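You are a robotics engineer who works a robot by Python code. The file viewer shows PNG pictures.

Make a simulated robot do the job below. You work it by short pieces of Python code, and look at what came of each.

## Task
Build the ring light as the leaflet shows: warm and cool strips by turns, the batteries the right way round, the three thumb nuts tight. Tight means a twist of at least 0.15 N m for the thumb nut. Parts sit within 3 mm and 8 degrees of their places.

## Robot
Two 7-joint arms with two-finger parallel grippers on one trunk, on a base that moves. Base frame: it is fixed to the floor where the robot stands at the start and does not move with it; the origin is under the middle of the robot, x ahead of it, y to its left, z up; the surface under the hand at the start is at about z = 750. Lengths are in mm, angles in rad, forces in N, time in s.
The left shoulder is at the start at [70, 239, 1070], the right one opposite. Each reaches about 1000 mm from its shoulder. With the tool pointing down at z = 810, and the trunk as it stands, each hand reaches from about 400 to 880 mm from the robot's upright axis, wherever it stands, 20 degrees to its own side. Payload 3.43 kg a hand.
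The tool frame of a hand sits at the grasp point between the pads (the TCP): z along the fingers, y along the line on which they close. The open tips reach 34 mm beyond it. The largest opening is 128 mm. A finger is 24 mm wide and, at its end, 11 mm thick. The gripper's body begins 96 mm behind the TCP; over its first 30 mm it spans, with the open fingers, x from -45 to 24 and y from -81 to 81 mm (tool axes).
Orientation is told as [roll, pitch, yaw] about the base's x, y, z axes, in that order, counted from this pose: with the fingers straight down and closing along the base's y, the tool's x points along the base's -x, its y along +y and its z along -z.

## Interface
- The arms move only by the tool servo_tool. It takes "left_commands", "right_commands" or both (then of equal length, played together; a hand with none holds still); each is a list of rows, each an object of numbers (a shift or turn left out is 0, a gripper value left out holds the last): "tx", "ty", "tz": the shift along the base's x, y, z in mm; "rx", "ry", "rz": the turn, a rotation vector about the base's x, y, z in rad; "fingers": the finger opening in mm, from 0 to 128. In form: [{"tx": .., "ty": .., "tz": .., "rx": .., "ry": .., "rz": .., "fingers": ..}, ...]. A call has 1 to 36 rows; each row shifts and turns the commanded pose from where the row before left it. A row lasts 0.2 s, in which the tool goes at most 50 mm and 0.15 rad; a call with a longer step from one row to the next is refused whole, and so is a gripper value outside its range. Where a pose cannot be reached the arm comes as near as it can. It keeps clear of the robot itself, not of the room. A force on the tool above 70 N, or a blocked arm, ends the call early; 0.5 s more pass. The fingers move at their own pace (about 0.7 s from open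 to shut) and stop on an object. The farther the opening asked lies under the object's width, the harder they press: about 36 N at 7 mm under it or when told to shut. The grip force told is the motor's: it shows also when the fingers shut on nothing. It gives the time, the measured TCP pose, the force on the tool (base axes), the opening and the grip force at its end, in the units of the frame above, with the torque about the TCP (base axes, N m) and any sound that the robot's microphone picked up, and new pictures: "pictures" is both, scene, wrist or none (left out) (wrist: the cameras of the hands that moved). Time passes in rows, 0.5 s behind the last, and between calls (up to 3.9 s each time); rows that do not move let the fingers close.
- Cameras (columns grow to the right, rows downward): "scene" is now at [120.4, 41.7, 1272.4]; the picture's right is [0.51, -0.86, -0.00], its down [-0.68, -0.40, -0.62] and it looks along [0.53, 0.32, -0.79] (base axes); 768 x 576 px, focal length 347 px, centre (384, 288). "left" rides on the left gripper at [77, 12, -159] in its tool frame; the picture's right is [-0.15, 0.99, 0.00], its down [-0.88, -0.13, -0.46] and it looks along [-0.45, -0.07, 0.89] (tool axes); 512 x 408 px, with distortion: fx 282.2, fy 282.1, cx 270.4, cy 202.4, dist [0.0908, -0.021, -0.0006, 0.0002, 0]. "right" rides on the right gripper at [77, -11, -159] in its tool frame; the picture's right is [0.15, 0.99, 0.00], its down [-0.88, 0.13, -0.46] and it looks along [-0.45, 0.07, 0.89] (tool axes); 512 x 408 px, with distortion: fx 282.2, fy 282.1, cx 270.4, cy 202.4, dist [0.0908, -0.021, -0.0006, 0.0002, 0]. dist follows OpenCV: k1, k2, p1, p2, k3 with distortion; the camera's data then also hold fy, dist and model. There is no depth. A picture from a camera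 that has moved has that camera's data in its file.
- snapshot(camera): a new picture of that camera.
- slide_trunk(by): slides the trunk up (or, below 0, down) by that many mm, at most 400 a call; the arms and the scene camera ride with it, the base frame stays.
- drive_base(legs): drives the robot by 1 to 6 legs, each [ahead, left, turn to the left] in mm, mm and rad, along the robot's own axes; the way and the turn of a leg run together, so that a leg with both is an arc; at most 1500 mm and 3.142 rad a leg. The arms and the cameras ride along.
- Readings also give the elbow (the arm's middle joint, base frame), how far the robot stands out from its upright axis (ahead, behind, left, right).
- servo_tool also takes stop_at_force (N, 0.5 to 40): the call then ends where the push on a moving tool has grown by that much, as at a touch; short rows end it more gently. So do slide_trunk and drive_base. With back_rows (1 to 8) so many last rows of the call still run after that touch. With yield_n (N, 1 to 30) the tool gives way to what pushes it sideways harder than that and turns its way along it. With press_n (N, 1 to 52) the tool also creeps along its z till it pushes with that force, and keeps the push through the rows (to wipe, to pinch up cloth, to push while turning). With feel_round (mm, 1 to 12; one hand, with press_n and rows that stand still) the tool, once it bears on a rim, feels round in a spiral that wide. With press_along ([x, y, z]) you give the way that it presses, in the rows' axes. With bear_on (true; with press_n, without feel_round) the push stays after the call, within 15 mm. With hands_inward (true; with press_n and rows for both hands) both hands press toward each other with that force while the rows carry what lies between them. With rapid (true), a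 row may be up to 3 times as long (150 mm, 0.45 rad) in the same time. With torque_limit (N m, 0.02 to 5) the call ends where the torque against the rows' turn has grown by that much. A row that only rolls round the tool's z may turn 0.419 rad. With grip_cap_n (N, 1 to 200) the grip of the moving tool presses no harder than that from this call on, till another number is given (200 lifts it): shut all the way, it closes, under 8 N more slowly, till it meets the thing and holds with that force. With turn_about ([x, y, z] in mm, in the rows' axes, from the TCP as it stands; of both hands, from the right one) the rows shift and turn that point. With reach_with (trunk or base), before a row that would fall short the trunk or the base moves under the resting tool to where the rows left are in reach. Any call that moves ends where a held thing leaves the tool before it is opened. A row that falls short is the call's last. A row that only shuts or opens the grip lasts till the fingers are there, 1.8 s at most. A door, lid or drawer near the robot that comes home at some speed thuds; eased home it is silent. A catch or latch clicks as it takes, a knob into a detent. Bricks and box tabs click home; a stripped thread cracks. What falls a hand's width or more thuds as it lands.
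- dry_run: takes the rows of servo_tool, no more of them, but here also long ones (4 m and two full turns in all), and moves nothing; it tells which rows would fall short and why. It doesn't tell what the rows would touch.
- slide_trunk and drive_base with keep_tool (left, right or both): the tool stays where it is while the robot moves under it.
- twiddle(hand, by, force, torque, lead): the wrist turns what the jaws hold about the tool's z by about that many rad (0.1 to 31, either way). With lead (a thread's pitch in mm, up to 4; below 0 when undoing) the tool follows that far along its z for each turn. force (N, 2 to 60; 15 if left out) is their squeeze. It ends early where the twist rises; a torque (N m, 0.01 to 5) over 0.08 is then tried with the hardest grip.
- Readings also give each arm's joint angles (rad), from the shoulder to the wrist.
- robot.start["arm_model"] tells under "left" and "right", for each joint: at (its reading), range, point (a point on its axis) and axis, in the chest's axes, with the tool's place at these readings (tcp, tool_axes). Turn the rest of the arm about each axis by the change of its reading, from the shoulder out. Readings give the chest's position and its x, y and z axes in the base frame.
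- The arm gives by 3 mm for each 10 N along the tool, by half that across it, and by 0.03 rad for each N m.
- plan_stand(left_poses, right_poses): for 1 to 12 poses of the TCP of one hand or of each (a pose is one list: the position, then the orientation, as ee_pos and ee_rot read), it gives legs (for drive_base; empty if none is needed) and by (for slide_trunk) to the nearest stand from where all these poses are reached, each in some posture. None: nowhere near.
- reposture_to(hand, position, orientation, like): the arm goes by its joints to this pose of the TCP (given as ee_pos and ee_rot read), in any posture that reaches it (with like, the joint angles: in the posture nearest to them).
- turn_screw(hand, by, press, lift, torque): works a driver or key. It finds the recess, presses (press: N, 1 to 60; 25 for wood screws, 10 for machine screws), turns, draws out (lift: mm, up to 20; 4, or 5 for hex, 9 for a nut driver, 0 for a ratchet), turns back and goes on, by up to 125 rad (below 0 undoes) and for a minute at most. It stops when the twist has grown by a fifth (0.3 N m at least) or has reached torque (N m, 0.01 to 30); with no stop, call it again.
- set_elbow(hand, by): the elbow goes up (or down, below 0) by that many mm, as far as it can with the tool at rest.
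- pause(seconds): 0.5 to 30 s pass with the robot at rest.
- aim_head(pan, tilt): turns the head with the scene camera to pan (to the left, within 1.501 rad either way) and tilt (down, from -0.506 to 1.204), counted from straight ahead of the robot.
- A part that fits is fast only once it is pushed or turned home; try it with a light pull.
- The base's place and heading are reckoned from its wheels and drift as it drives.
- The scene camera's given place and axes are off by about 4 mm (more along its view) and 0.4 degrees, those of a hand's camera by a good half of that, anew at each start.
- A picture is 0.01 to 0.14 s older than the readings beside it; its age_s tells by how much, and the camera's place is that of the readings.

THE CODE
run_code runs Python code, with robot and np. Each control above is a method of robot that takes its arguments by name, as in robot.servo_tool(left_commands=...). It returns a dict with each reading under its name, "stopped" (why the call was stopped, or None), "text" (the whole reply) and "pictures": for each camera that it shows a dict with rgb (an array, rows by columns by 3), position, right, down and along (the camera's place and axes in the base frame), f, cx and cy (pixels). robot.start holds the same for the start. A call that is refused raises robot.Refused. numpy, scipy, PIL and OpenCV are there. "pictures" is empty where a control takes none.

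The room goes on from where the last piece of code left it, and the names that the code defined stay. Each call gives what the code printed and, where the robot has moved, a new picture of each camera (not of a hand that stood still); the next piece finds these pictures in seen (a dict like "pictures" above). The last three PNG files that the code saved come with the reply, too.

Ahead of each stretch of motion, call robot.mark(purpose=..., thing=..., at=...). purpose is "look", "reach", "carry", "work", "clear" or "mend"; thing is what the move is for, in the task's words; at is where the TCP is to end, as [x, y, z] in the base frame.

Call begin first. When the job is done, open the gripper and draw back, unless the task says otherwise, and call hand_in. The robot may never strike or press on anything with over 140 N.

Request:
begin()

```text
The code runs in /workdir/runs/start0.
time: 0.0
left_ee_pos: [472.5, 476.2, 987.8]
left_ee_rot: [-0.002, 0.002, -0.001]
left_force: [0.1, 0.4, -1.1]
left_moment: [0.02, -0.02, 0.02]
left_grip_width: 128.3
left_grasp_force: 0.0
left_joint angles: [1.515, 1.29, -1.044, 1.955, 1.742, -2.012, 0.7]
left_elbow: [217.5, 642.6, 1077.6]
right_ee_pos: [600.8, 50.1, 994.9]
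right_ee_rot: [-0.003, 0.001, 0.0]
right_force: [0.9, -0.4, -0.2]
right_moment: [0.0, 0.03, 0.0]
right_grip_width: 127.9
right_grasp_force: 0.1
right_joint angles: [1.663, 0.108, -1.25, 1.44, -1.52, 1.908, -1.785]
right_elbow: [494.7, -257.7, 1121.7]
trunk travel left (down, up): [-550.0, 390.0]
robot x, y, heading: [-0.9, -1.6, -0.002]
stands out: [647.0, 299.0, 724.0, 328.0]
chest position: [3.6, 2.1, 1070.3]
chest axes: [[1.0, 0.0, -0.0039], [0.0, 1.0, -0.002], [0.0039, 0.002, 1.0]]
head pan, tilt: [0.539, 0.901]
at 0 s; pictures: scene, right, left
```

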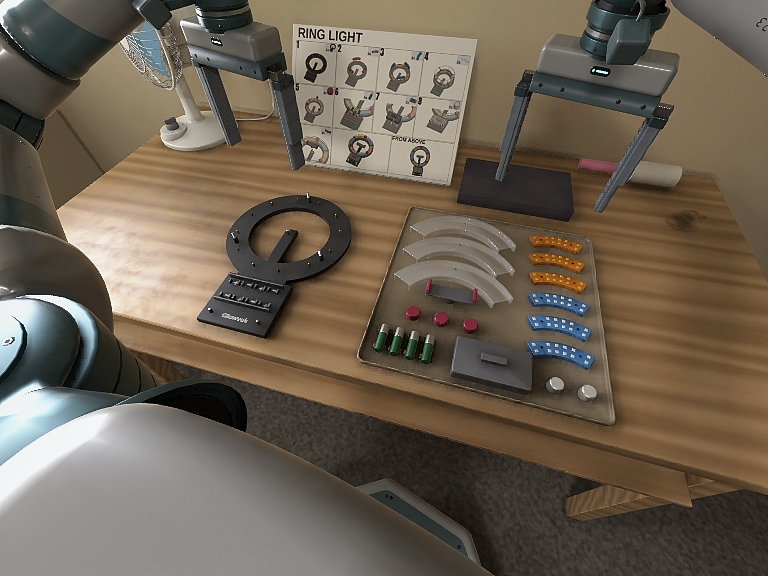

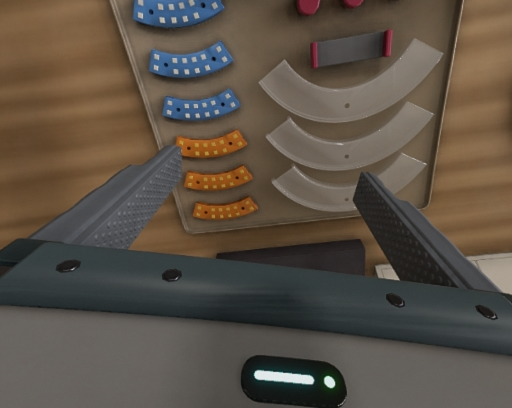

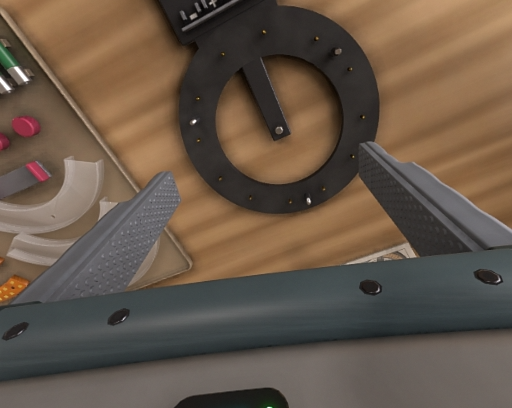

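```python
from PIL import Image
import cv2, os
print(os.getcwd())
st=robot.start
print(st.keys())
for k,v in st['pictures'].items():
    print(k,{a:(b if a!='rgb' else b.shape) for a,b in v.items()})
def crop(p,box,s,name):
    im=Image.fromarray(p['rgb'] if isinstance(p,dict) else p).crop(box)
    im=im.resize((int(im.width*s),int(im.height*s)),Image.LANCZOS); im.save(name)
S0=st['pictures']['scene']
crop(S0,(280,15,490,195),6,'a.png')
crop(S0,(180,180,370,350),6,'b.png')
crop(S0,(345,190,630,435),4.5,'c.png')
print(st['arm_model'])
```

```text
/workdir/runs/start0
dict_keys(['stopped', 'text', 'time', 'left_ee_pos', 'left_ee_rot', 'left_force', 'left_moment', 'left_grip_width', 'left_grasp_force', 'left_joint angles', 'left_elbow', 'right_ee_pos', 'right_ee_rot', 'right_force', 'right_moment', 'right_grip_width', 'right_grasp_force', 'right_joint angles', 'right_elbow', 'trunk travel left (down, up)', 'robot x, y, heading', 'stands out', 'chest position', 'chest axes', 'head pan, tilt', 'pictures', 'arm_model'])
scene {'position': array([ 120.4,   41.7, 1272.4]), 'right': array([ 5.132e-01, -8.583e-01, -3.000e-04]), 'down': array([-0.675 , -0.4034, -0.6178]), 'along': array([ 0.5302,  0.3172, -0.7863]), 'f': 347.4, 'cx': 384.0, 'cy': 288.0, 'age_s': 0.017, 'rgb': (576, 768, 3)}
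right {'position': array([ 523.2,   39.1, 1154.6]), 'right': array([-0.1464,  0.9892, -0.0015]), 'down': array([0.8805, 0.131 , 0.4556]), 'along': array([ 0.4509,  0.0653, -0.8902]), 'f': 282.2, 'cx': 270.4, 'cy': 202.4, 'fy': 282.1, 'dist': array([ 0.0908, -0.021 , -0.0006,  0.0002,  0.    ]), 'model': 'radial', 'age_s': 0.029, 'rgb': (408, 512, 3)}
left {'position': array([ 396.8,  487. , 1147.5]), 'right': array([1.463e-01, 9.893e-01, 2.000e-04]), 'down': array([ 0.8808, -0.1304,  0.4553]), 'along': array([ 0.4505, -0.0664, -0.8903]), 'f': 282.2, 'cx': 270.4, 'cy': 202.4, 'fy': 282.1, 'dist': array([ 0.0908, -0.021 , -0.0006,  0.0002,  0.    ]), 'model': 'radial', 'age_s': 0.032, 'rgb': (408, 512, 3)}
{'left': {'at': [1.51495, 1.28893, -1.04406, 1.95529, 1.74166, -2.01167, 0.70023], 'range': [[-1.15192, 2.96706], [-0.40143, 2.56563], [-2.56563, 2.56563], [0.03491, 2.51327], [-2.86234, 2.86234], [-2.00713, 2.00713], [-3.00197, 3.00197]], 'point': [[65.8, 161.1, 0.9], [65.8, 237.3, 1.1], [101.5, 360.7, -0.5], [212.7, 640.9, 10.7], [305.8, 604.1, 62.2], [463.4, 470.4, 160.6], [463.8, 470.6, 105.6]], 'axis': [[0.0, -1.0, -0.002], [0.052, -0.002, 0.9986], [-0.2777, -0.9606, 0.0125], [0.4373, -0.138, -0.8887], [-0.6887, 0.584, -0.4296], [-0.6442, -0.7648, -0.0069], [-0.0068, -0.0032, 1.0]], 'slides': [False, False, False, False, False, False, False], 'tcp': [465.0, 471.2, -75.4], 'tool_axes': [[-1.0, -0.0002, -0.0068], [-0.0002, 1.0, 0.0032], [0.0068, 0.0032, -1.0]]}, 'right': {'at': [1.66382, 0.10856, -1.25018, 1.44059, -1.52088, 1.90834, -1.78634], 'range': [[-1.15192, 2.96706], [-0.40143, 2.56563], [-2.56563, 2.56563], [0.03491, 2.51327], [-2.86234, 2.86234], [-2.00713, 2.00713], [-3.00197, 3.00197]], 'point': [[65.8, -165.5, 0.3], [65.8, -241.6, 0.1], [193.0, -255.6, 12.5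], [492.0, -257.3, 51.9], [545.3, -165.7, 89.7], [591.0, 45.1, 166.5], [591.3, 45.3, 111.5]], 'axis': [[0.0, -1.0, -0.002], [0.0968, 0.002, -0.9953], [0.9895, -0.1085, 0.096], [-0.1258, -0.3153, 0.9406], [0.1996, 0.9207, 0.3353], [-0.9768, 0.2139, -0.006], [0.0068, 0.003, -1.0]], 'slides': [False, False, False, False, False, False, False], 'tcp': [592.5, 45.8, -69.5], 'tool_axes': [[-1.0, 0.0001, -0.0068], [0.0001, 1.0, 0.003], [0.0068, 0.003, -1.0]]}}
at 0 s; pictures: a.png, b.png, c.png
```

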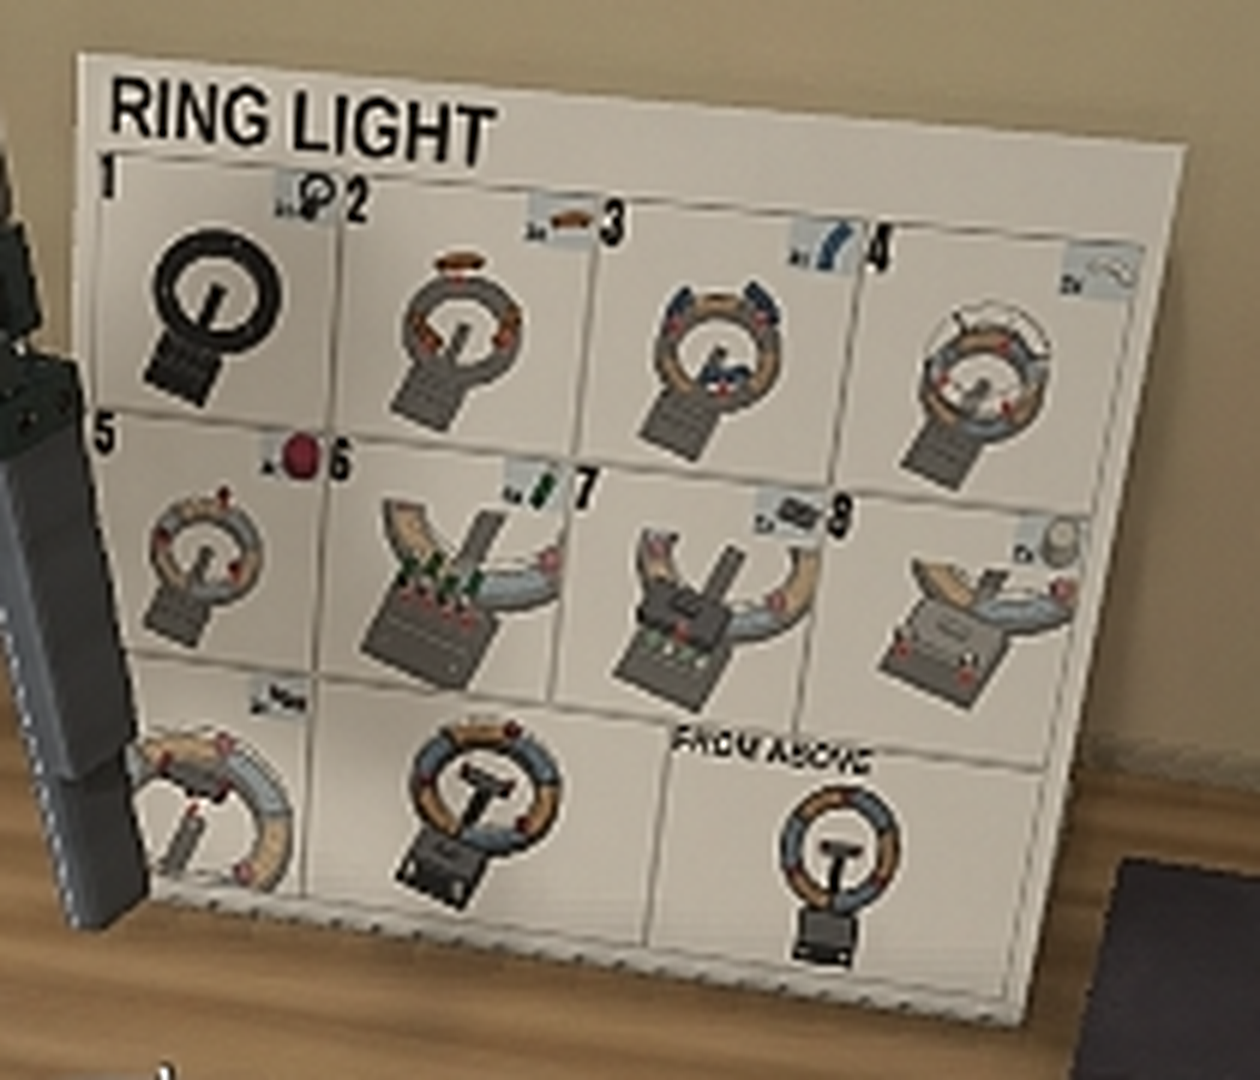

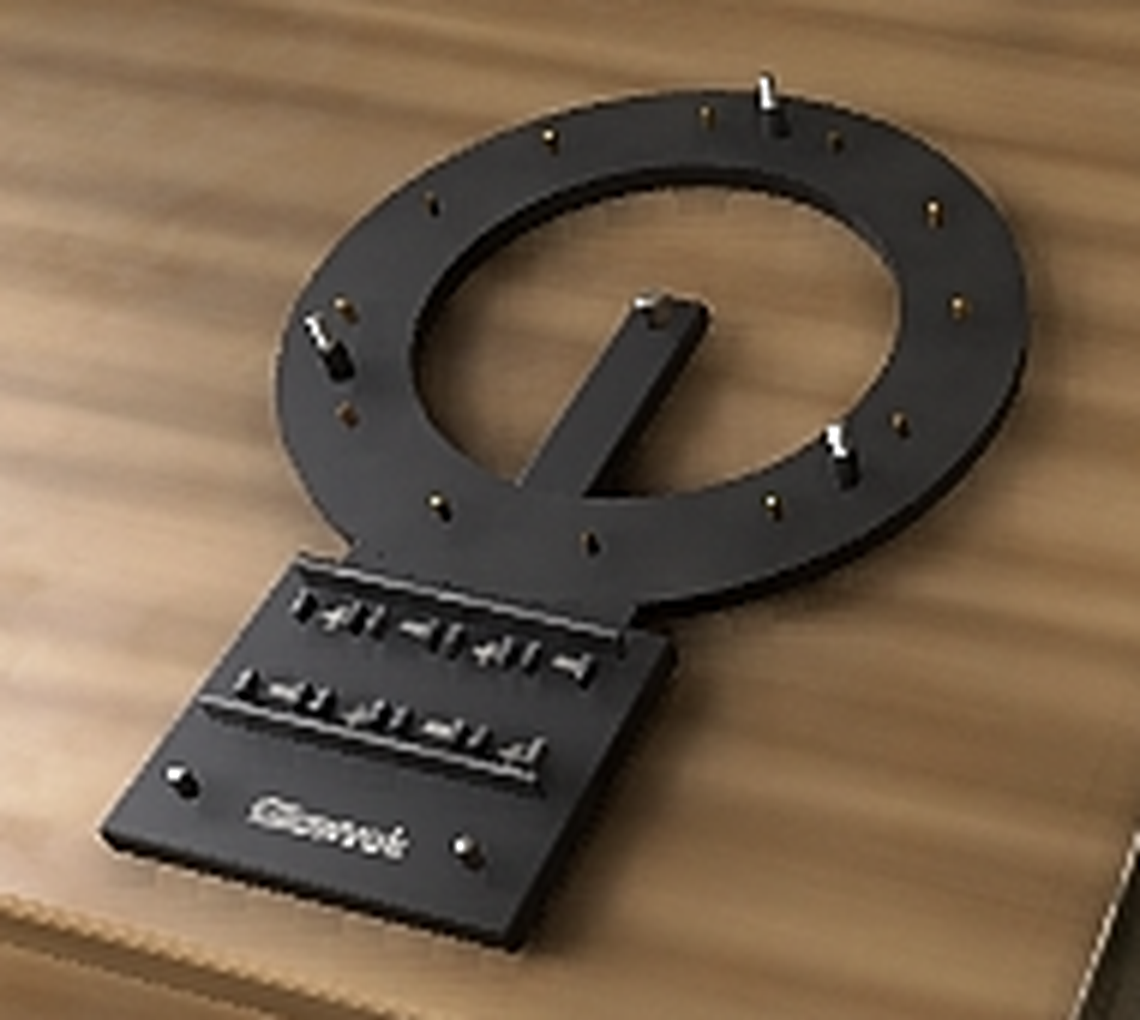

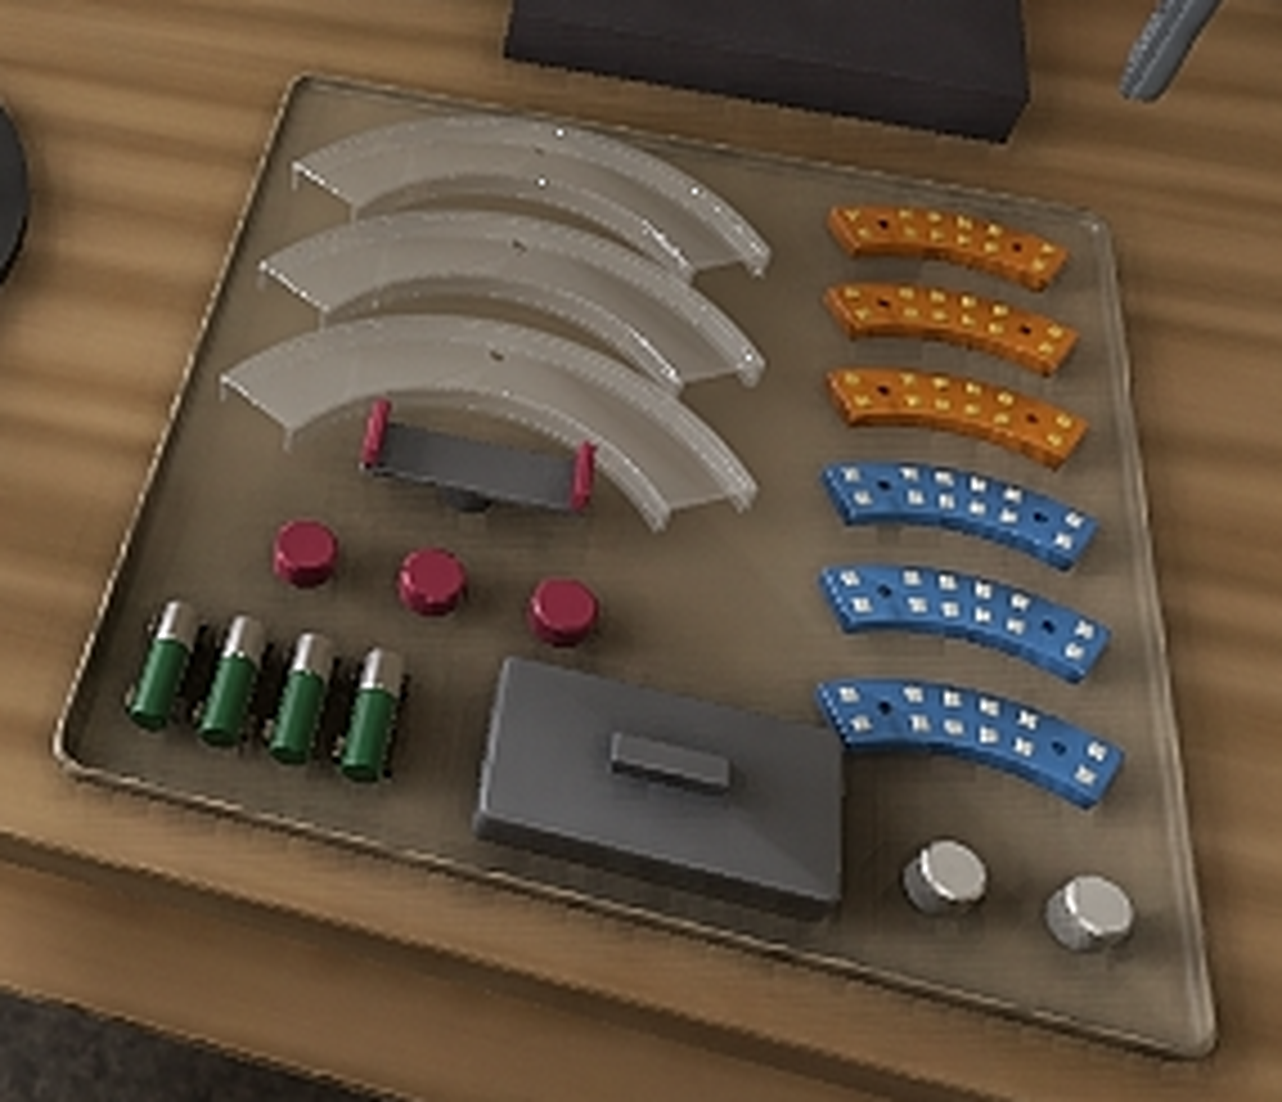

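```python
from scipy.spatial.transform import Rotation as Rot
from scipy.optimize import least_squares
from PIL import ImageDraw
def camR(p): return np.array([p['right'],p['down'],p['along']],float)
def camK(p): return np.array([[p['f'],0,p['cx']],[0,p.get('fy',p['f']),p['cy']],[0,0,1.]])
def proj(p,X):
    X=np.asarray(X,float); sh=X.shape[:-1]; X=X.reshape(-1,3)
    c=(X-p['position'])@camR(p).T
    x=c[:,0]/c[:,2]; y=c[:,1]/c[:,2]
    if 'dist' in p:
        k1,k2,p1,p2,k3=p['dist']; r2=x*x+y*y; r2c=np.minimum(r2,2.5)
        d=1+k1*r2c+k2*r2c**2+k3*r2c**3
        x,y=x*d+2*p1*x*y+p2*(r2+2*x*x), y*d+p1*(r2+2*y*y)+2*p2*x*y
    u=np.stack([p['f']*x+p['cx'],p.get('fy',p['f'])*y+p['cy']],-1)
    u[c[:,2]<=0]=-1000
    return u.reshape(sh+(2,))
def ray(p,uv):
    uv=np.asarray(uv,float).reshape(-1,1,2)
    n=cv2.undistortPointsIter(uv,camK(p),np.asarray(p.get('dist',np.zeros(5)),float),None,None,(3,50,1e-9)).reshape(-1,2)
    d=np.c_[n,np.ones(len(n))]@camR(p)
    return d/np.linalg.norm(d,axis=1,keepdims=True)
def back(p,uv,z):
    d=ray(p,uv); t=(z-p['position'][2])/d[:,2]
    r=p['position']+d*t[:,None]
    return r[0] if np.ndim(uv)==1 else r
def tri(obs):
    A=np.zeros((3,3));b=np.zeros(3)
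    for p,uv in obs:
        d=ray(p,uv)[0]; M=np.eye(3)-np.outer(d,d); A+=M; b+=M@p['position']
    X=np.linalg.solve(A,b)
    return X,[np.round(proj(p,X)-uv,1) for p,uv in obs]
def ortho(p,xr,yr,z,s=3,name=None,grid=50,gain=1.0,gamma=1.0):
    # picture: up = +x, left = +y
    xs=xr[1]-(np.arange(int((xr[1]-xr[0])*s))+.5)/s; ys=yr[1]-(np.arange(int((yr[1]-yr[0])*s))+.5)/s
    Y,X=np.meshgrid(ys,xs)
    u=proj(p,np.stack([X,Y,np.full_like(X,z)],-1)).astype(np.float32)
    im=cv2.remap(p['rgb'],u[...,0],u[...,1],cv2.INTER_CUBIC)
    im=np.clip(255*(np.clip(im,0,255)/255.*gain)**gamma,0,255).astype(np.uint8)
    I=Image.fromarray(im)
    if grid:
        d=ImageDraw.Draw(I)
        for x in range(int(np.ceil(xr[0]/grid))*grid,int(xr[1])+1,grid):
            d.text((2,(xr[1]-x)*s-11),str(x),fill=(255,255,0))
            for y in range(int(np.ceil(yr[0]/grid))*grid,int(yr[1])+1,grid):
                a,b=(yr[1]-y)*s,(xr[1]-x)*s
                d.line([a-4,b,a+4,b],fill=(0,255,255)); d.line([a,b-4,a,b+4],fill=(0,255,255))
        for y in range(int(np.ceil(yr[0]/grid))*grid,int(yr[1])+1,grid):
            d.text(((yr[1]-y)*s+2,2),str(y),fill=(255,255,0))
    if name: I.save(name)
    return I
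L0=st['pictures']['left'];R0=st['pictures']['right']
ortho(S0,(200,900),(-200,800),755,1.4,'a.png')
ortho(L0,(300,750),(200,700),755,2.4,'b.png')
ortho(R0,(350,800),(-150,350),755,2.4,'c.png')
```

```text
at 0 s; pictures: a.png, b.png, c.png
```

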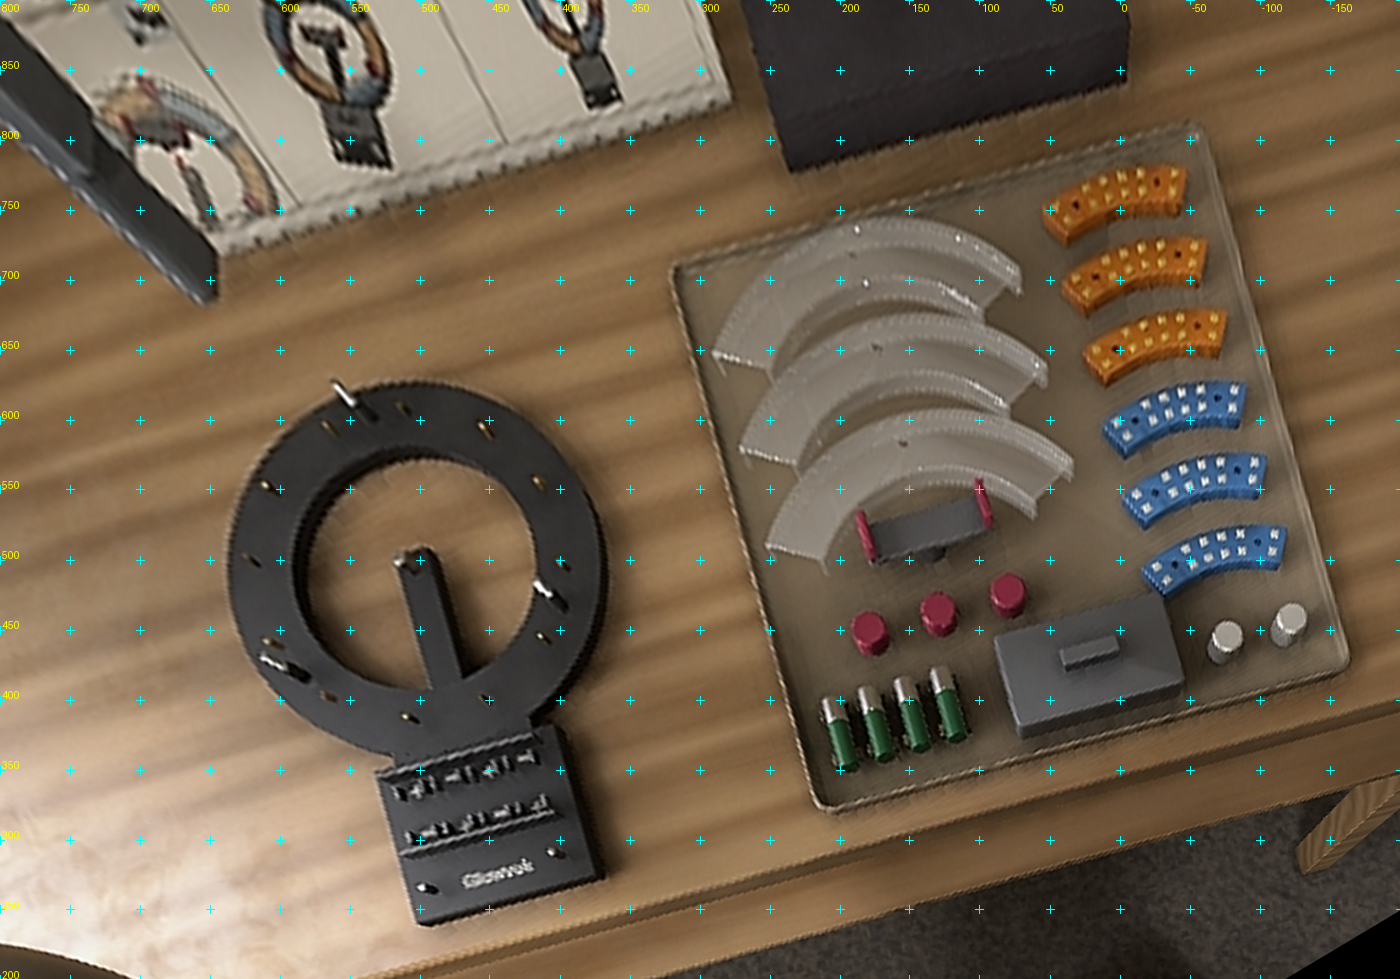

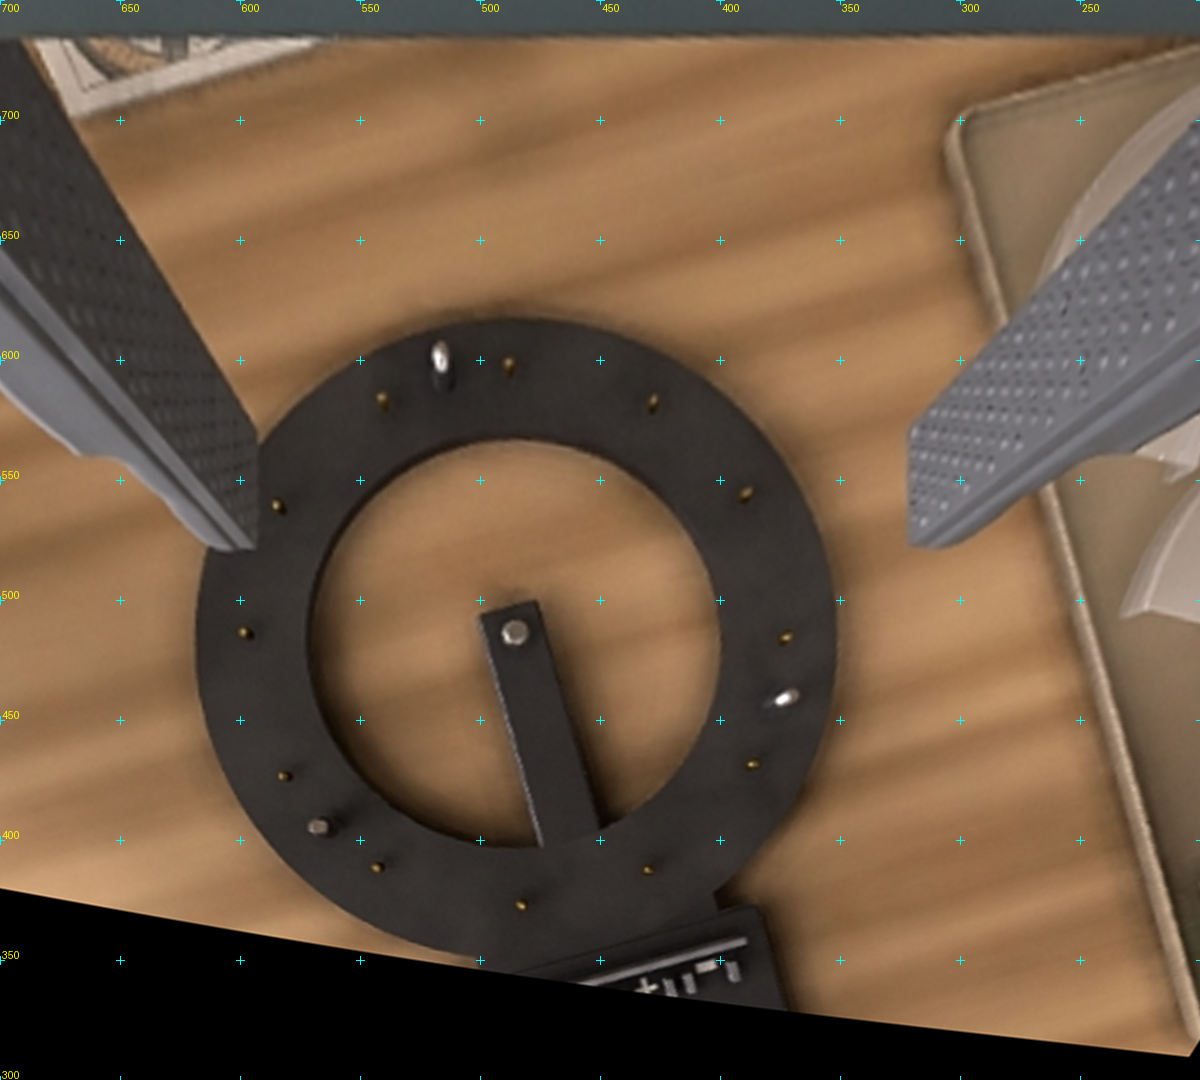

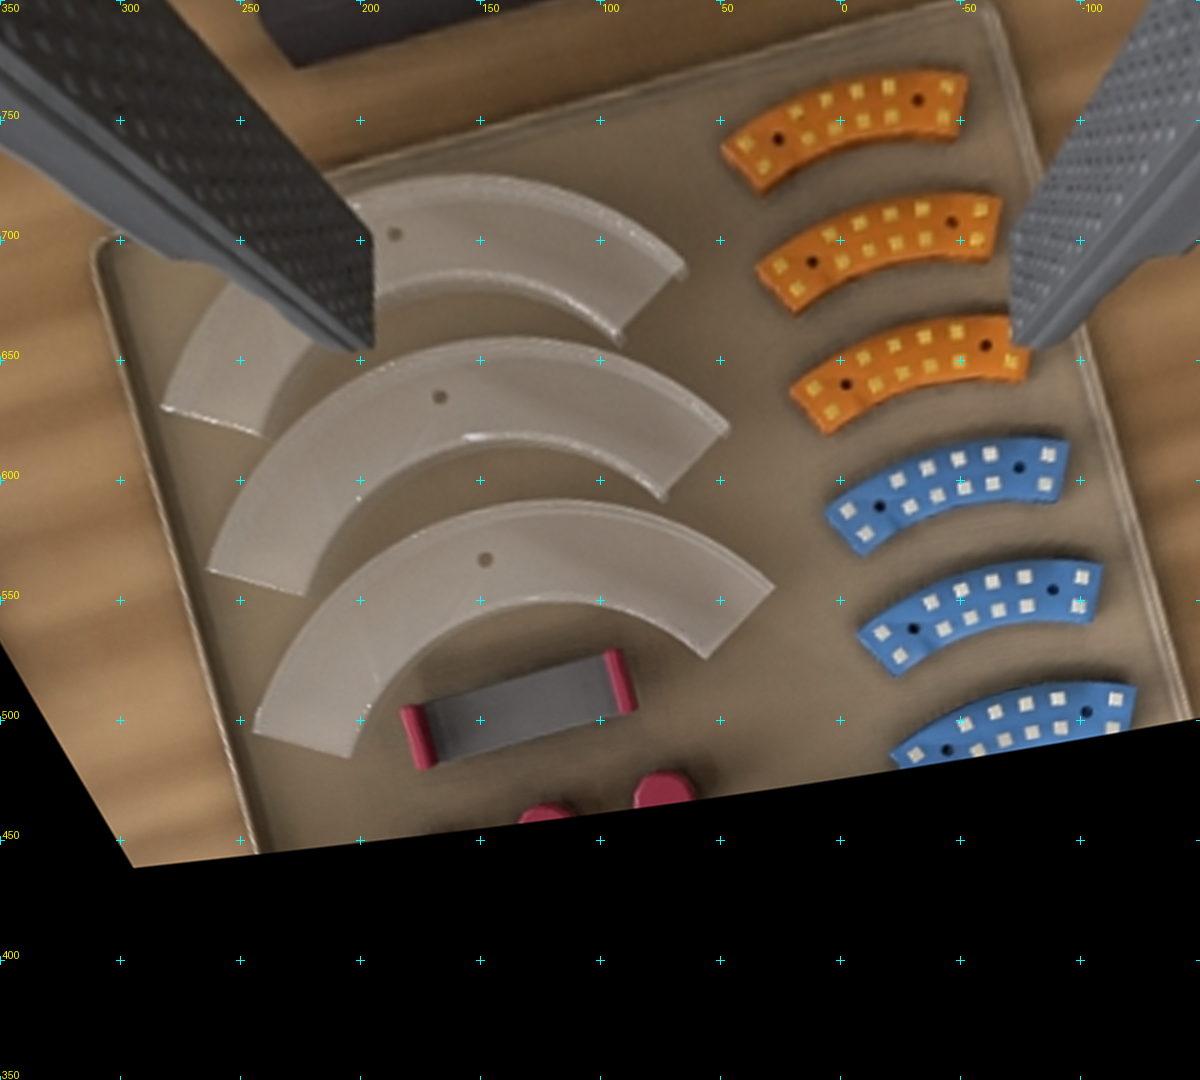

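```python
def snap(cam,n=1):
    acc=None
    for i in range(n):
        r=robot.snapshot(camera=cam); p=r['pictures'][cam]
        acc=p['rgb'].astype(np.float32) if acc is None else acc+p['rgb']
    p=dict(p); p['rgbf']=acc/n; p['rgb']=np.clip(acc/n+.5,0,255).astype(np.uint8)
    return p
S1=snap('scene',8)
print(S1['position'],S1['along'])
# rectify leaflet
src=np.float32([[293.2,24],[478,39],[450.5,185.5],[296,165]])
def zoom(p,box,s,name,gain=1,gamma=1,sharp=0):
    a=p['rgbf'] if 'rgbf' in p else p['rgb'].astype(np.float32)
    x0,y0,x1,y1=box
    xs=x0+(np.arange(int((x1-x0)*s))+.5)/s-.5; ys=y0+(np.arange(int((y1-y0)*s))+.5)/s-.5
    X,Y=np.meshgrid(xs,ys)
    if sharp: a=a+sharp*(a-cv2.GaussianBlur(a,(0,0),1.0))
    im=cv2.remap(a,X.astype(np.float32),Y.astype(np.float32),cv2.INTER_LANCZOS4)
    im=np.clip(255*(np.clip(im,0,255)/255.*gain)**gamma,0,255).astype(np.uint8)
    I=Image.fromarray(im)
    if name: I.save(name)
    return I
zoom(S1,(330,42,475,100),9,'a.png',gain=1.2)
zoom(S1,(295,82,465,142),8,'b.png',gain=1.2)
zoom(S1,(295,125,465,185),8,'c.png',gain=1.2)
```

```text
[ 120.4   41.7 1272.4] [ 0.5302  0.3172 -0.7863]
at 0 s; pictures: a.png, b.png, c.png
```

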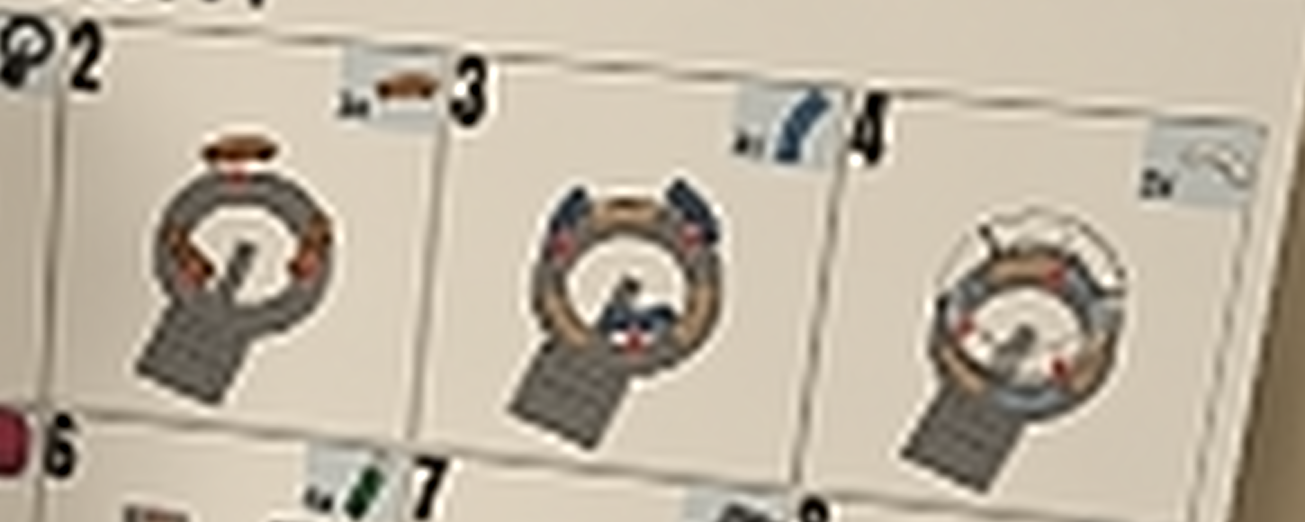

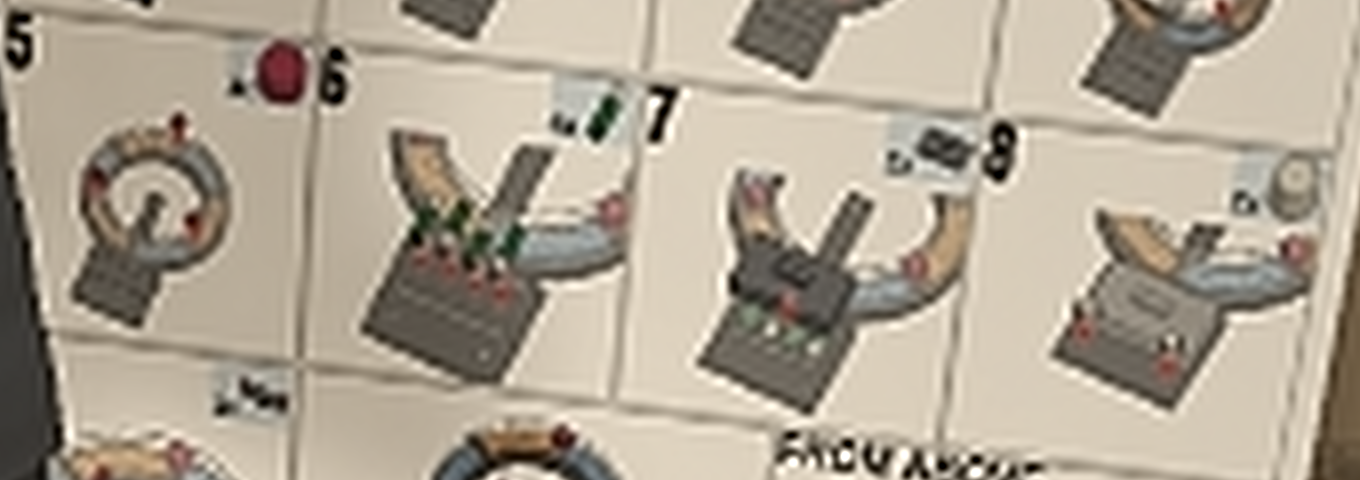

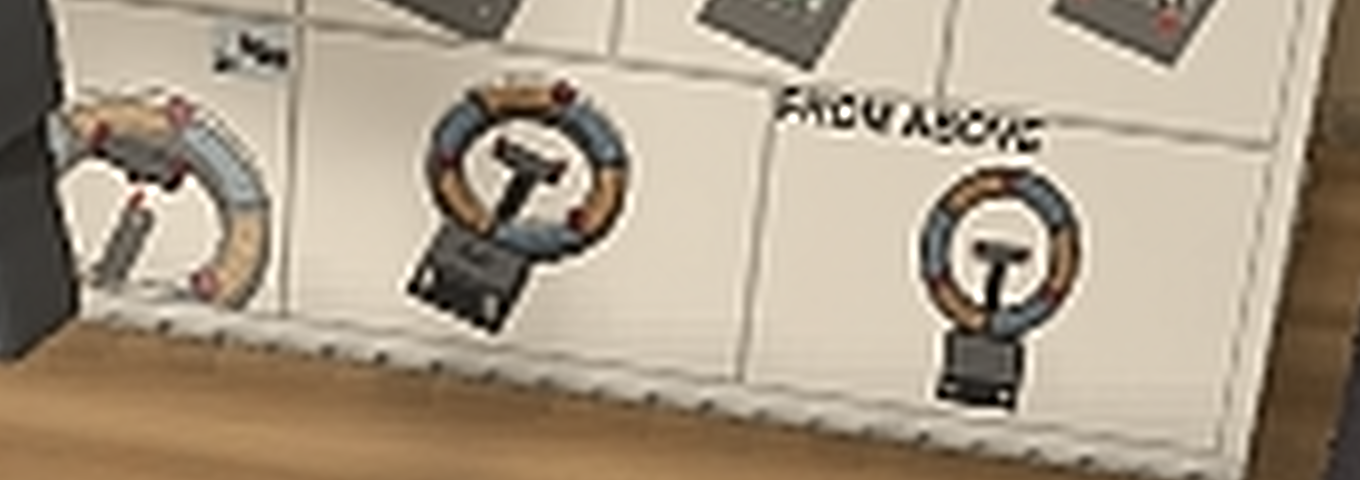

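```python
L1=snap('left',6);R1=snap('right',6)
def refine(p,uv,dark=True,r=3,ch=None):
    a=p['rgbf'] if 'rgbf' in p else p['rgb'].astype(np.float32)
    g=a.mean(2) if ch is None else a@np.array(ch,np.float32)
    uv=np.array(uv,float)
    for it in range(8):
        w=cv2.getRectSubPix(g.astype(np.float32),(2*r+1,2*r+1),(float(uv[0]),float(uv[1])))
        if dark: w=-w
        yy,xx=np.mgrid[-r:r+1,-r:r+1]; m=(xx**2+yy**2)<=r*r+1
        lo=np.median(w[m&((xx**2+yy**2)>=(r-1)**2)]); hi=w[m].max()
        ww=np.clip(w-(lo+0.3*(hi-lo)),0,None)*m
        if ww.sum()==0: break
        uv+=np.array([(ww*xx).sum(),(ww*yy).sum()])/ww.sum()
    return uv
# strip holes: guesses from the two rectified pictures
gS=[(754,32),(770,-26),(703,18),(719,-41),(651,4),(667,-55),(599,-10),(616,-69),(548,-25),(564,-83),(497,-39),(513,-98)]
gR=[(742,26),(758,-32),(691,12),(707,-46),(640,-3),(656,-61),(589,-16),(605,-75),(538,-30),(554,-89),(487,-45),(503,-103)]
for a,b in zip(gS,gR):
    ua=refine(S1,proj(S1,[*a,755]),r=2);ub=refine(R1,proj(R1,[*b,755]))
    X,e=tri([(S1,ua),(R1,ub)]);print(X.round(1),e)
gS=[(608,512),(594,564),(553,610),(501,621),(441,606),(403,566),(388,508),(402,452),(445,412),(497,399),(556,415),(595,453)]
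gL=[(598,488),(583,541),(539,584),(486,598),(427,582),(388,543),(373,483),(388,430),(432,387),(484,373),(545,389),(583,428)]
for a,b in zip(gS,gL):
    ua=refine(S1,proj(S1,[*a,755]),False,r=2,ch=[1,0,-.7]);ub=refine(L1,proj(L1,[*b,755]),False,ch=[1,0,-.7])
    X,e=tri([(S1,ua),(L1,ub)]);print(X.round(1),e)
d=np.radians
P=[[755,-5,795,0,0,d(-75)],[495,-70,795,0,0,d(-75)],[440,-120,800,0,0,d(-75)],[370,130,795,0,0,d(15)],[355,195,795,0,0,d(15)],[400,15,810,0,0,d(-75)],
   [565,560,800,0,0,d(-45)],[380,510,800,0,0,d(75)],[255,480,800,0,0,d(15)],[280,390,800,0,0,d(15)],[320,450,800,0,0,d(15)],[458,590,800,0,0,d(15)]]
r=robot.plan_stand(left_poses=P);print(r['text'])
```

```text
[732.5  28.8 771.9] [array([1.4, 0.4]), array([1.7, 0.2])]
[745.9 -26.2 775.1] [array([1.5, 0.2]), array([ 1.8, -0.1])]
[683.5  15.3 771.9] [array([1.5, 0.4]), array([1.9, 0.1])]
[698.9 -40.8 772.4] [array([1.2, 0.1]), array([ 1.5, -0. ])]
[635.    1.6 770.3] [array([1.4, 0.4]), array([1.9, 0.1])]
[649.9 -54.3 772. ] [array([1.3, 0.2]), array([ 1.6, -0. ])]
[586.2 -11.9 770. ] [array([1.5, 0.4]), array([2. , 0.2])]
[601.5 -68.  770.9] [array([1.3, 0.2]), array([1.7, 0. ])]
[537.3 -26.1 768.6] [array([1.4, 0.4]), array([1.9, 0.2])]
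[552.8 -82.2 769.1] [array([1.3, 0.2]), array([1.7, 0.1])]
[488.4 -39.7 767.2] [array([1.5, 0.4]), array([2. , 0.3])]
[503.8 -96.5 767.7] [array([1.2, 0.2]), array([1.5, 0.2])]
[583.5 488.2 783.5] [array([ 0.1, -0.1]), array([ 0.1, -0.1])]
[569.6 537.1 784.2] [array([ 0.2, -0.2]), array([ 0.1, -0.3])]
[528.6 577.6 784.6] [array([ 0.1, -0.1]), array([ 0.1, -0.1])]
[479.6 590.4 784.6] [array([ 0.1, -0.1]), array([ 0.1, -0.2])]
[423.8 575.4 785.6] [array([ 0.3, -0.1]), array([ 0.3, -0.6])]
[388.3 539.6 783.3] [array([ 0.4, -0.1]), array([ 0.3, -0.7])]
[373.8 483.4 784.3] [array([ 0.4, -0.1]), array([ 0.3, -0.7])]
[387.4 434.5 781.7] [array([ 0.4, -0.2]), array([ 0.2, -0.7])]
[428.7 394.  783. ] [array([ 0.3, -0.2]), array([ 0.1, -0.4])]
[477.9 380.6 783.1] [array([ 0.1, -0.1]), array([ 0.1, -0.2])]
[533.9 396.  782.4] [array([ 0.2, -0.2]), array([ 0.1, -0.3])]
[569.  432.4 783.6] [array([ 0.2, -0.2]), array([ 0.1, -0.3])]
legs: [[75.0, -75.0, 0.0]]
by: 200.0
at 0 s; pictures: scene
```

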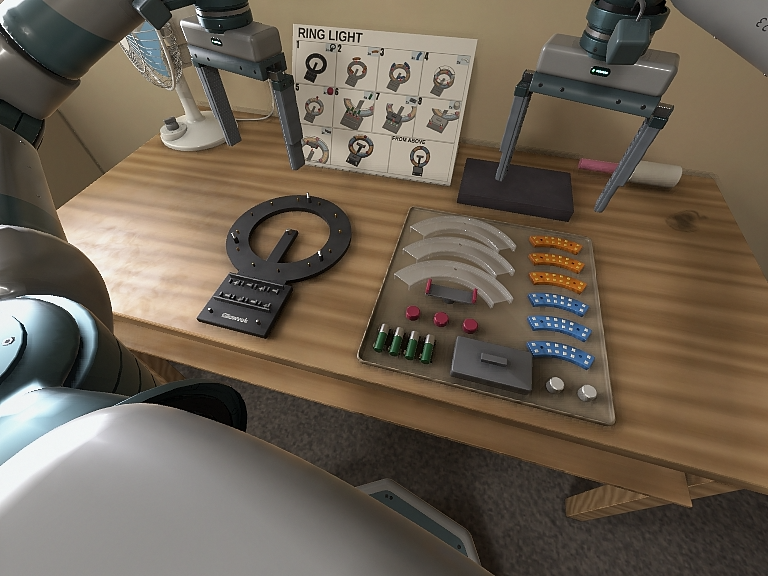

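```python
cur={k:v for k,v in st.items()}
def rpyR(r): return Rot.from_euler('xyz',r)
def dry_to(pos,yaw,hand='left',n=1):
    p0=np.array(cur[hand+'_ee_pos']);y0=cur[hand+'_ee_rot'][2]
    dd=np.array(pos)-p0
    rows=[dict(tx=dd[0],ty=dd[1],tz=0,rz=yaw-y0),dict(tz=dd[2])]
    return robot.dry_run(**{hand+'_commands':[{k:float(v) for k,v in r.items()} for r in rows]})
for q in P:
    r=dry_to(q[:3],q[5]); print(q[:3],round(np.degrees(q[5])),r['text'].replace('\n',' | '))
```

```text
[755, -5, 795] -75 left hand would fall short: row 1, 2 (row 1: the arm would meet the other arm; short by 26.0 mm and 0.07 rad; the last pose is in reach with the trunk moved by 50.0 mm; with reach_with the robot looks for a place from which the rows are in reach)
[495, -70, 795] -75 left hand would fall short: row 1, 2 (row 1: the arm would meet the other arm; short by 152.0 mm and 0.349 rad; another posture of the arm reaches the last pose; with reach_with the robot looks for a place from which the rows are in reach)
[440, -120, 800] -75 left hand would fall short: row 2 (row 2: the arm would meet the other arm; short by 10.0 mm and 0.0 rad; another posture of the arm reaches the last pose; with reach_with the robot looks for a place from which the rows are in reach)
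[370, 130, 795] 15 every row is in reach
[355, 195, 795] 15 left hand would fall short: row 2 (row 2: joint 4 at its end (1 is at the shoulder); short by 154.0 mm and 0.0 rad; the last pose is in reach with the trunk moved by 100.0 mm; with reach_with the robot looks for a place from which the rows are in reach)
[400, 15, 810] -75 every row is in reach
[565, 560, 800] -45 every row is in reach
[380, 510, 800] 75 every row is in reach
[255, 480, 800] 15 left hand would fall short: row 2 (row 2: joint 4 at its end (1 is at the shoulder); short by 94.0 mm and 0.0 rad; the last pose is in reach with the trunk moved by 50.0 mm; with reach_with the robot looks for a place from which the rows are in reach)
[280, 390, 800] 15 left hand would fall short: row 1, 2 (row 1: joint 4 at its end (1 is at the shoulder); short by 11.0 mm and 0.017 rad; the last pose is in reach with the trunk moved by 150.0 mm; with reach_with the robot looks for a place from which the rows are in reach)
[320, 450, 800] 15 every row is in reach
[458, 590, 800] 15 every row is in reach
at 0 s; pictures: scene
```

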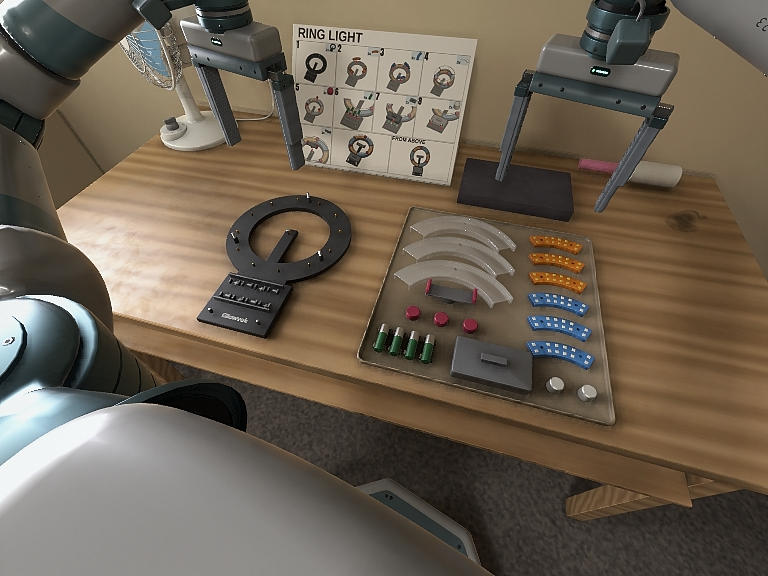

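```python
AM=st['arm_model']
def fk(hand,q):
    m=AM[hand]; R=np.eye(3); t=np.zeros(3); pts=[]
    for i in range(7):
        p=np.array(m['point'][i]);a=np.array(m['axis'][i]);a=a/np.linalg.norm(a)
        pts.append(R@p+t)
        Ri=Rot.from_rotvec(a*(q[i]-m['at'][i])).as_matrix()
        t=t+R@(p-Ri@p); R=R@Ri
    return R@np.array(m['tcp'])+t, R@np.array(m['tool_axes']).T, np.array(pts)
Rdown=np.diag([-1.,1,-1])
def toolR(rpy): return rpyR(rpy).as_matrix()@Rdown
def ik(hand,pos,rpy,q0,chest=(3.6,2.1,1070.3),w=0.02):
    rg=np.array(AM[hand]['range']);Rt=toolR(rpy);pt=np.array(pos)-chest
    q0=np.clip(q0,rg[:,0]+1e-3,rg[:,1]-1e-3)
    def f(q):
        p,R,_=fk(hand,q)
        return np.r_[(p-pt)/10,Rot.from_matrix(R@Rt.T).as_rotvec()*30,w*(q-q0)]
    s=least_squares(f,q0,bounds=(rg[:,0],rg[:,1]))
    return s.x,np.linalg.norm(s.fun[:6])*10
q=np.array(AM['left']['at'])
for j4 in [0.035,0.3,0.6,1,2,2.3,2.51]:
    qq=q.copy();qq[3]=j4;pts=fk('left',qq)[2];print(j4,np.linalg.norm(pts[5]-pts[1]).round())
P[0]=[742,0,800,0,0,d(-75)]
for dz in [0,100,150,200]:
    print('trunk',dz)
    for p in P:
        s,e=ik('left',p[:3],p[3:],q,chest=np.array([3.6,2.1,1070.3+dz]))
        print(p[:3],round(np.degrees(p[5])),s.round(2),round(e,1),(fk('left',s)[2][3]+[3.6,2.1,1070.3+dz]).round())
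```

```text
0.035 766.0
0.3 766.0
0.6 751.0
1 704.0
2 475.0
2.3 381.0
2.51 312.0
trunk 0
[742, 0, 800] -75 [ 1.45  0.06 -1.41  0.93  1.38 -1.62 -0.46] 0.0 [ 496.  232. 1025.]
[495, -70, 795] -75 [ 1.33  0.13 -1.41  1.81  1.37 -1.75  0.34] 0.0 [488. 264. 978.]
[440, -120, 800] -75 [ 1.33  0.01 -1.43  1.85  1.38 -1.77  0.5 ] 0.0 [487. 209. 976.]
[370, 130, 795] 15 [ 1.15  0.58 -1.25  2.48  1.42 -1.89  2.08] 0.0 [417. 450. 931.]
[355, 195, 795] 15 [ 2.21  0.46 -2.57  2.51  1.45 -0.73  2.06] 15.0 [ 400.  414. 1284.]
[400, 15, 810] -75 [ 1.29  0.3  -1.36  2.24  1.44 -1.83  0.59] 0.0 [474. 335. 964.]
[565, 560, 800] -45 [ 1.24  1.23 -1.23  1.57  1.47 -1.6  -0.47] 0.0 [ 235.  633. 1028.]
[380, 510, 800] 75 [ 1.24  1.62 -1.37  2.2   1.51 -1.46  1.9 ] 0.0 [  84.  669. 1074.]
[255, 480, 800] 15 [ 2.49  2.06 -2.3   2.51  1.44 -1.95  0.84] 4.0 [-23. 629. 916.]
[280, 390, 800] 15 [ 2.42  1.6  -2.57  2.51  1.52 -1.51  1.19] 39.1 [  93.  668. 1058.]
[320, 450, 800] 15 [ 1.25  1.66 -1.4   2.46  1.47 -1.45  1.07] 0.0 [  66.  669. 1079.]
[458, 590, 800] 15 [ 1.21  1.5  -1.29  1.83  1.53 -1.5   0.58] 0.0 [ 129.  665. 1060.]
trunk 100
[742, 0, 800] -75 [ 1.33  0.03 -1.46  0.84  1.32 -1.49 -0.5 ] 0.0 [ 487.  219. 1073.]
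[495, -70, 795] -75 [ 1.2   0.14 -1.51  1.75  1.21 -1.64  0.28] 0.0 [ 470.  267. 1020.]
[440, -120, 800] -75 [ 1.19  0.02 -1.54  1.79  1.2  -1.67  0.44] 0.0 [ 468.  216. 1013.]
[370, 130, 795] 15 [ 0.88  0.6  -1.27  2.4   1.09 -1.88  1.89] 0.0 [361. 456. 943.]
[355, 195, 795] 15 [ 0.85  0.8  -1.25  2.48  1.09 -1.81  1.81] 0.0 [317. 525. 968.]
[400, 15, 810] -75 [ 1.13  0.33 -1.49  2.18  1.19 -1.75  0.5 ] 0.0 [448. 346. 999.]
[565, 560, 800] -45 [ 1.1   1.2  -1.29  1.51  1.42 -1.4  -0.49] 0.0 [ 239.  627. 1097.]
[380, 510, 800] 75 [ 1.06  1.55 -1.47  2.14  1.34 -1.23  1.93] 0.0 [ 106.  667. 1156.]
[255, 480, 800] 15 [ 1.15  1.77 -1.75  2.45  1.15 -1.14  1.02] 0.0 [  17.  665. 1189.]
[280, 390, 800] 15 [ 1.95  1.47 -2.57  2.51  1.1  -1.19  1.37] 15.3 [ 134.  664. 1169.]
[320, 450, 800] 15 [ 1.04  1.58 -1.54  2.38  1.2  -1.23  1.12] 0.0 [  93.  668. 1160.]
[458, 590, 800] 15 [ 1.06  1.45 -1.38  1.77  1.45 -1.27  0.59] 0.0 [ 144.  661. 1138.]
trunk 150
[742, 0, 800] -75 [ 1.27 -0.01 -1.48  0.74  1.3  -1.41 -0.55] 0.0 [ 479.  204. 1098.]
[495, -70, 795] -75 [ 1.14  0.14 -1.56  1.69  1.14 -1.57  0.24] 0.0 [ 459.  266. 1043.]
[440, -120, 800] -75 [ 1.12  0.02 -1.59  1.74  1.12 -1.61  0.4 ] 0.0 [ 456.  218. 1035.]
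[370, 130, 795] 15 [ 0.78  0.61 -1.3   2.33  0.95 -1.82  1.81] 0.0 [335. 460. 966.]
[355, 195, 795] 15 [ 0.74  0.8  -1.28  2.41  0.95 -1.74  1.73] 0.0 [294. 526. 993.]
[400, 15, 810] -75 [ 1.07  0.34 -1.55  2.13  1.09 -1.69  0.45] 0.0 [ 434.  351. 1022.]
[565, 560, 800] -45 [ 1.04  1.16 -1.32  1.45  1.39 -1.31 -0.5 ] 0.0 [ 245.  620. 1128.]
[380, 510, 800] 75 [ 0.95  1.5  -1.49  2.08  1.26 -1.13  1.95] 0.0 [ 121.  665. 1189.]
[255, 480, 800] 15 [ 1.02  1.69 -1.79  2.38  1.01 -1.02  1.1 ] 0.0 [  49.  668. 1227.]
[280, 390, 800] 15 [ 0.82  1.46 -1.54  2.49  0.92 -1.22  1.41] 0.0 [ 128.  662. 1169.]
[320, 450, 800] 15 [ 0.92  1.53 -1.56  2.32  1.09 -1.14  1.16] 0.0 [ 111.  666. 1191.]
[458, 590, 800] 15 [ 0.97  1.41 -1.4   1.71  1.42 -1.17  0.58] 0.0 [ 155.  657. 1171.]
trunk 200
[742, 0, 800] -75 [ 1.21 -0.07 -1.5   0.59  1.29 -1.33 -0.63] 0.0 [ 469.  178. 1125.]
[495, -70, 795] -75 [ 1.08  0.13 -1.6   1.62  1.08 -1.5   0.21] 0.0 [ 447.  263. 1069.]
[440, -120, 800] -75 [ 1.06  0.02 -1.63  1.66  1.05 -1.55  0.35] 0.0 [ 443.  217. 1060.]
[370, 130, 795] 15 [ 0.7   0.62 -1.33  2.24  0.84 -1.74  1.73] 0.0 [313. 462. 996.]
[355, 195, 795] 15 [ 0.66  0.79 -1.32  2.32  0.84 -1.66  1.67] 0.0 [ 275.  524. 1023.]
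[400, 15, 810] -75 [ 1.    0.34 -1.61  2.05  0.99 -1.62  0.4 ] 0.0 [ 419.  353. 1049.]
[565, 560, 800] -45 [ 0.97  1.12 -1.34  1.37  1.38 -1.22 -0.52] 0.0 [ 253.  610. 1157.]
[380, 510, 800] 75 [ 0.83  1.44 -1.47  2.    1.19 -1.04  1.97] 0.0 [ 136.  660. 1216.]
[255, 480, 800] 15 [ 0.86  1.6  -1.77  2.29  0.89 -0.92  1.18] 0.0 [  80.  669. 1255.]
[280, 390, 800] 15 [ 0.69  1.39 -1.53  2.4   0.82 -1.16  1.42] 0.0 [ 139.  656. 1191.]
[320, 450, 800] 15 [ 0.8   1.46 -1.56  2.23  0.99 -1.06  1.19] 0.0 [ 128.  662. 1217.]
[458, 590, 800] 15 [ 0.89  1.36 -1.41  1.64  1.38 -1.08  0.58] 0.0 [ 168.  651. 1199.]
at 0 s; pictures: none, as the robot has not moved
```

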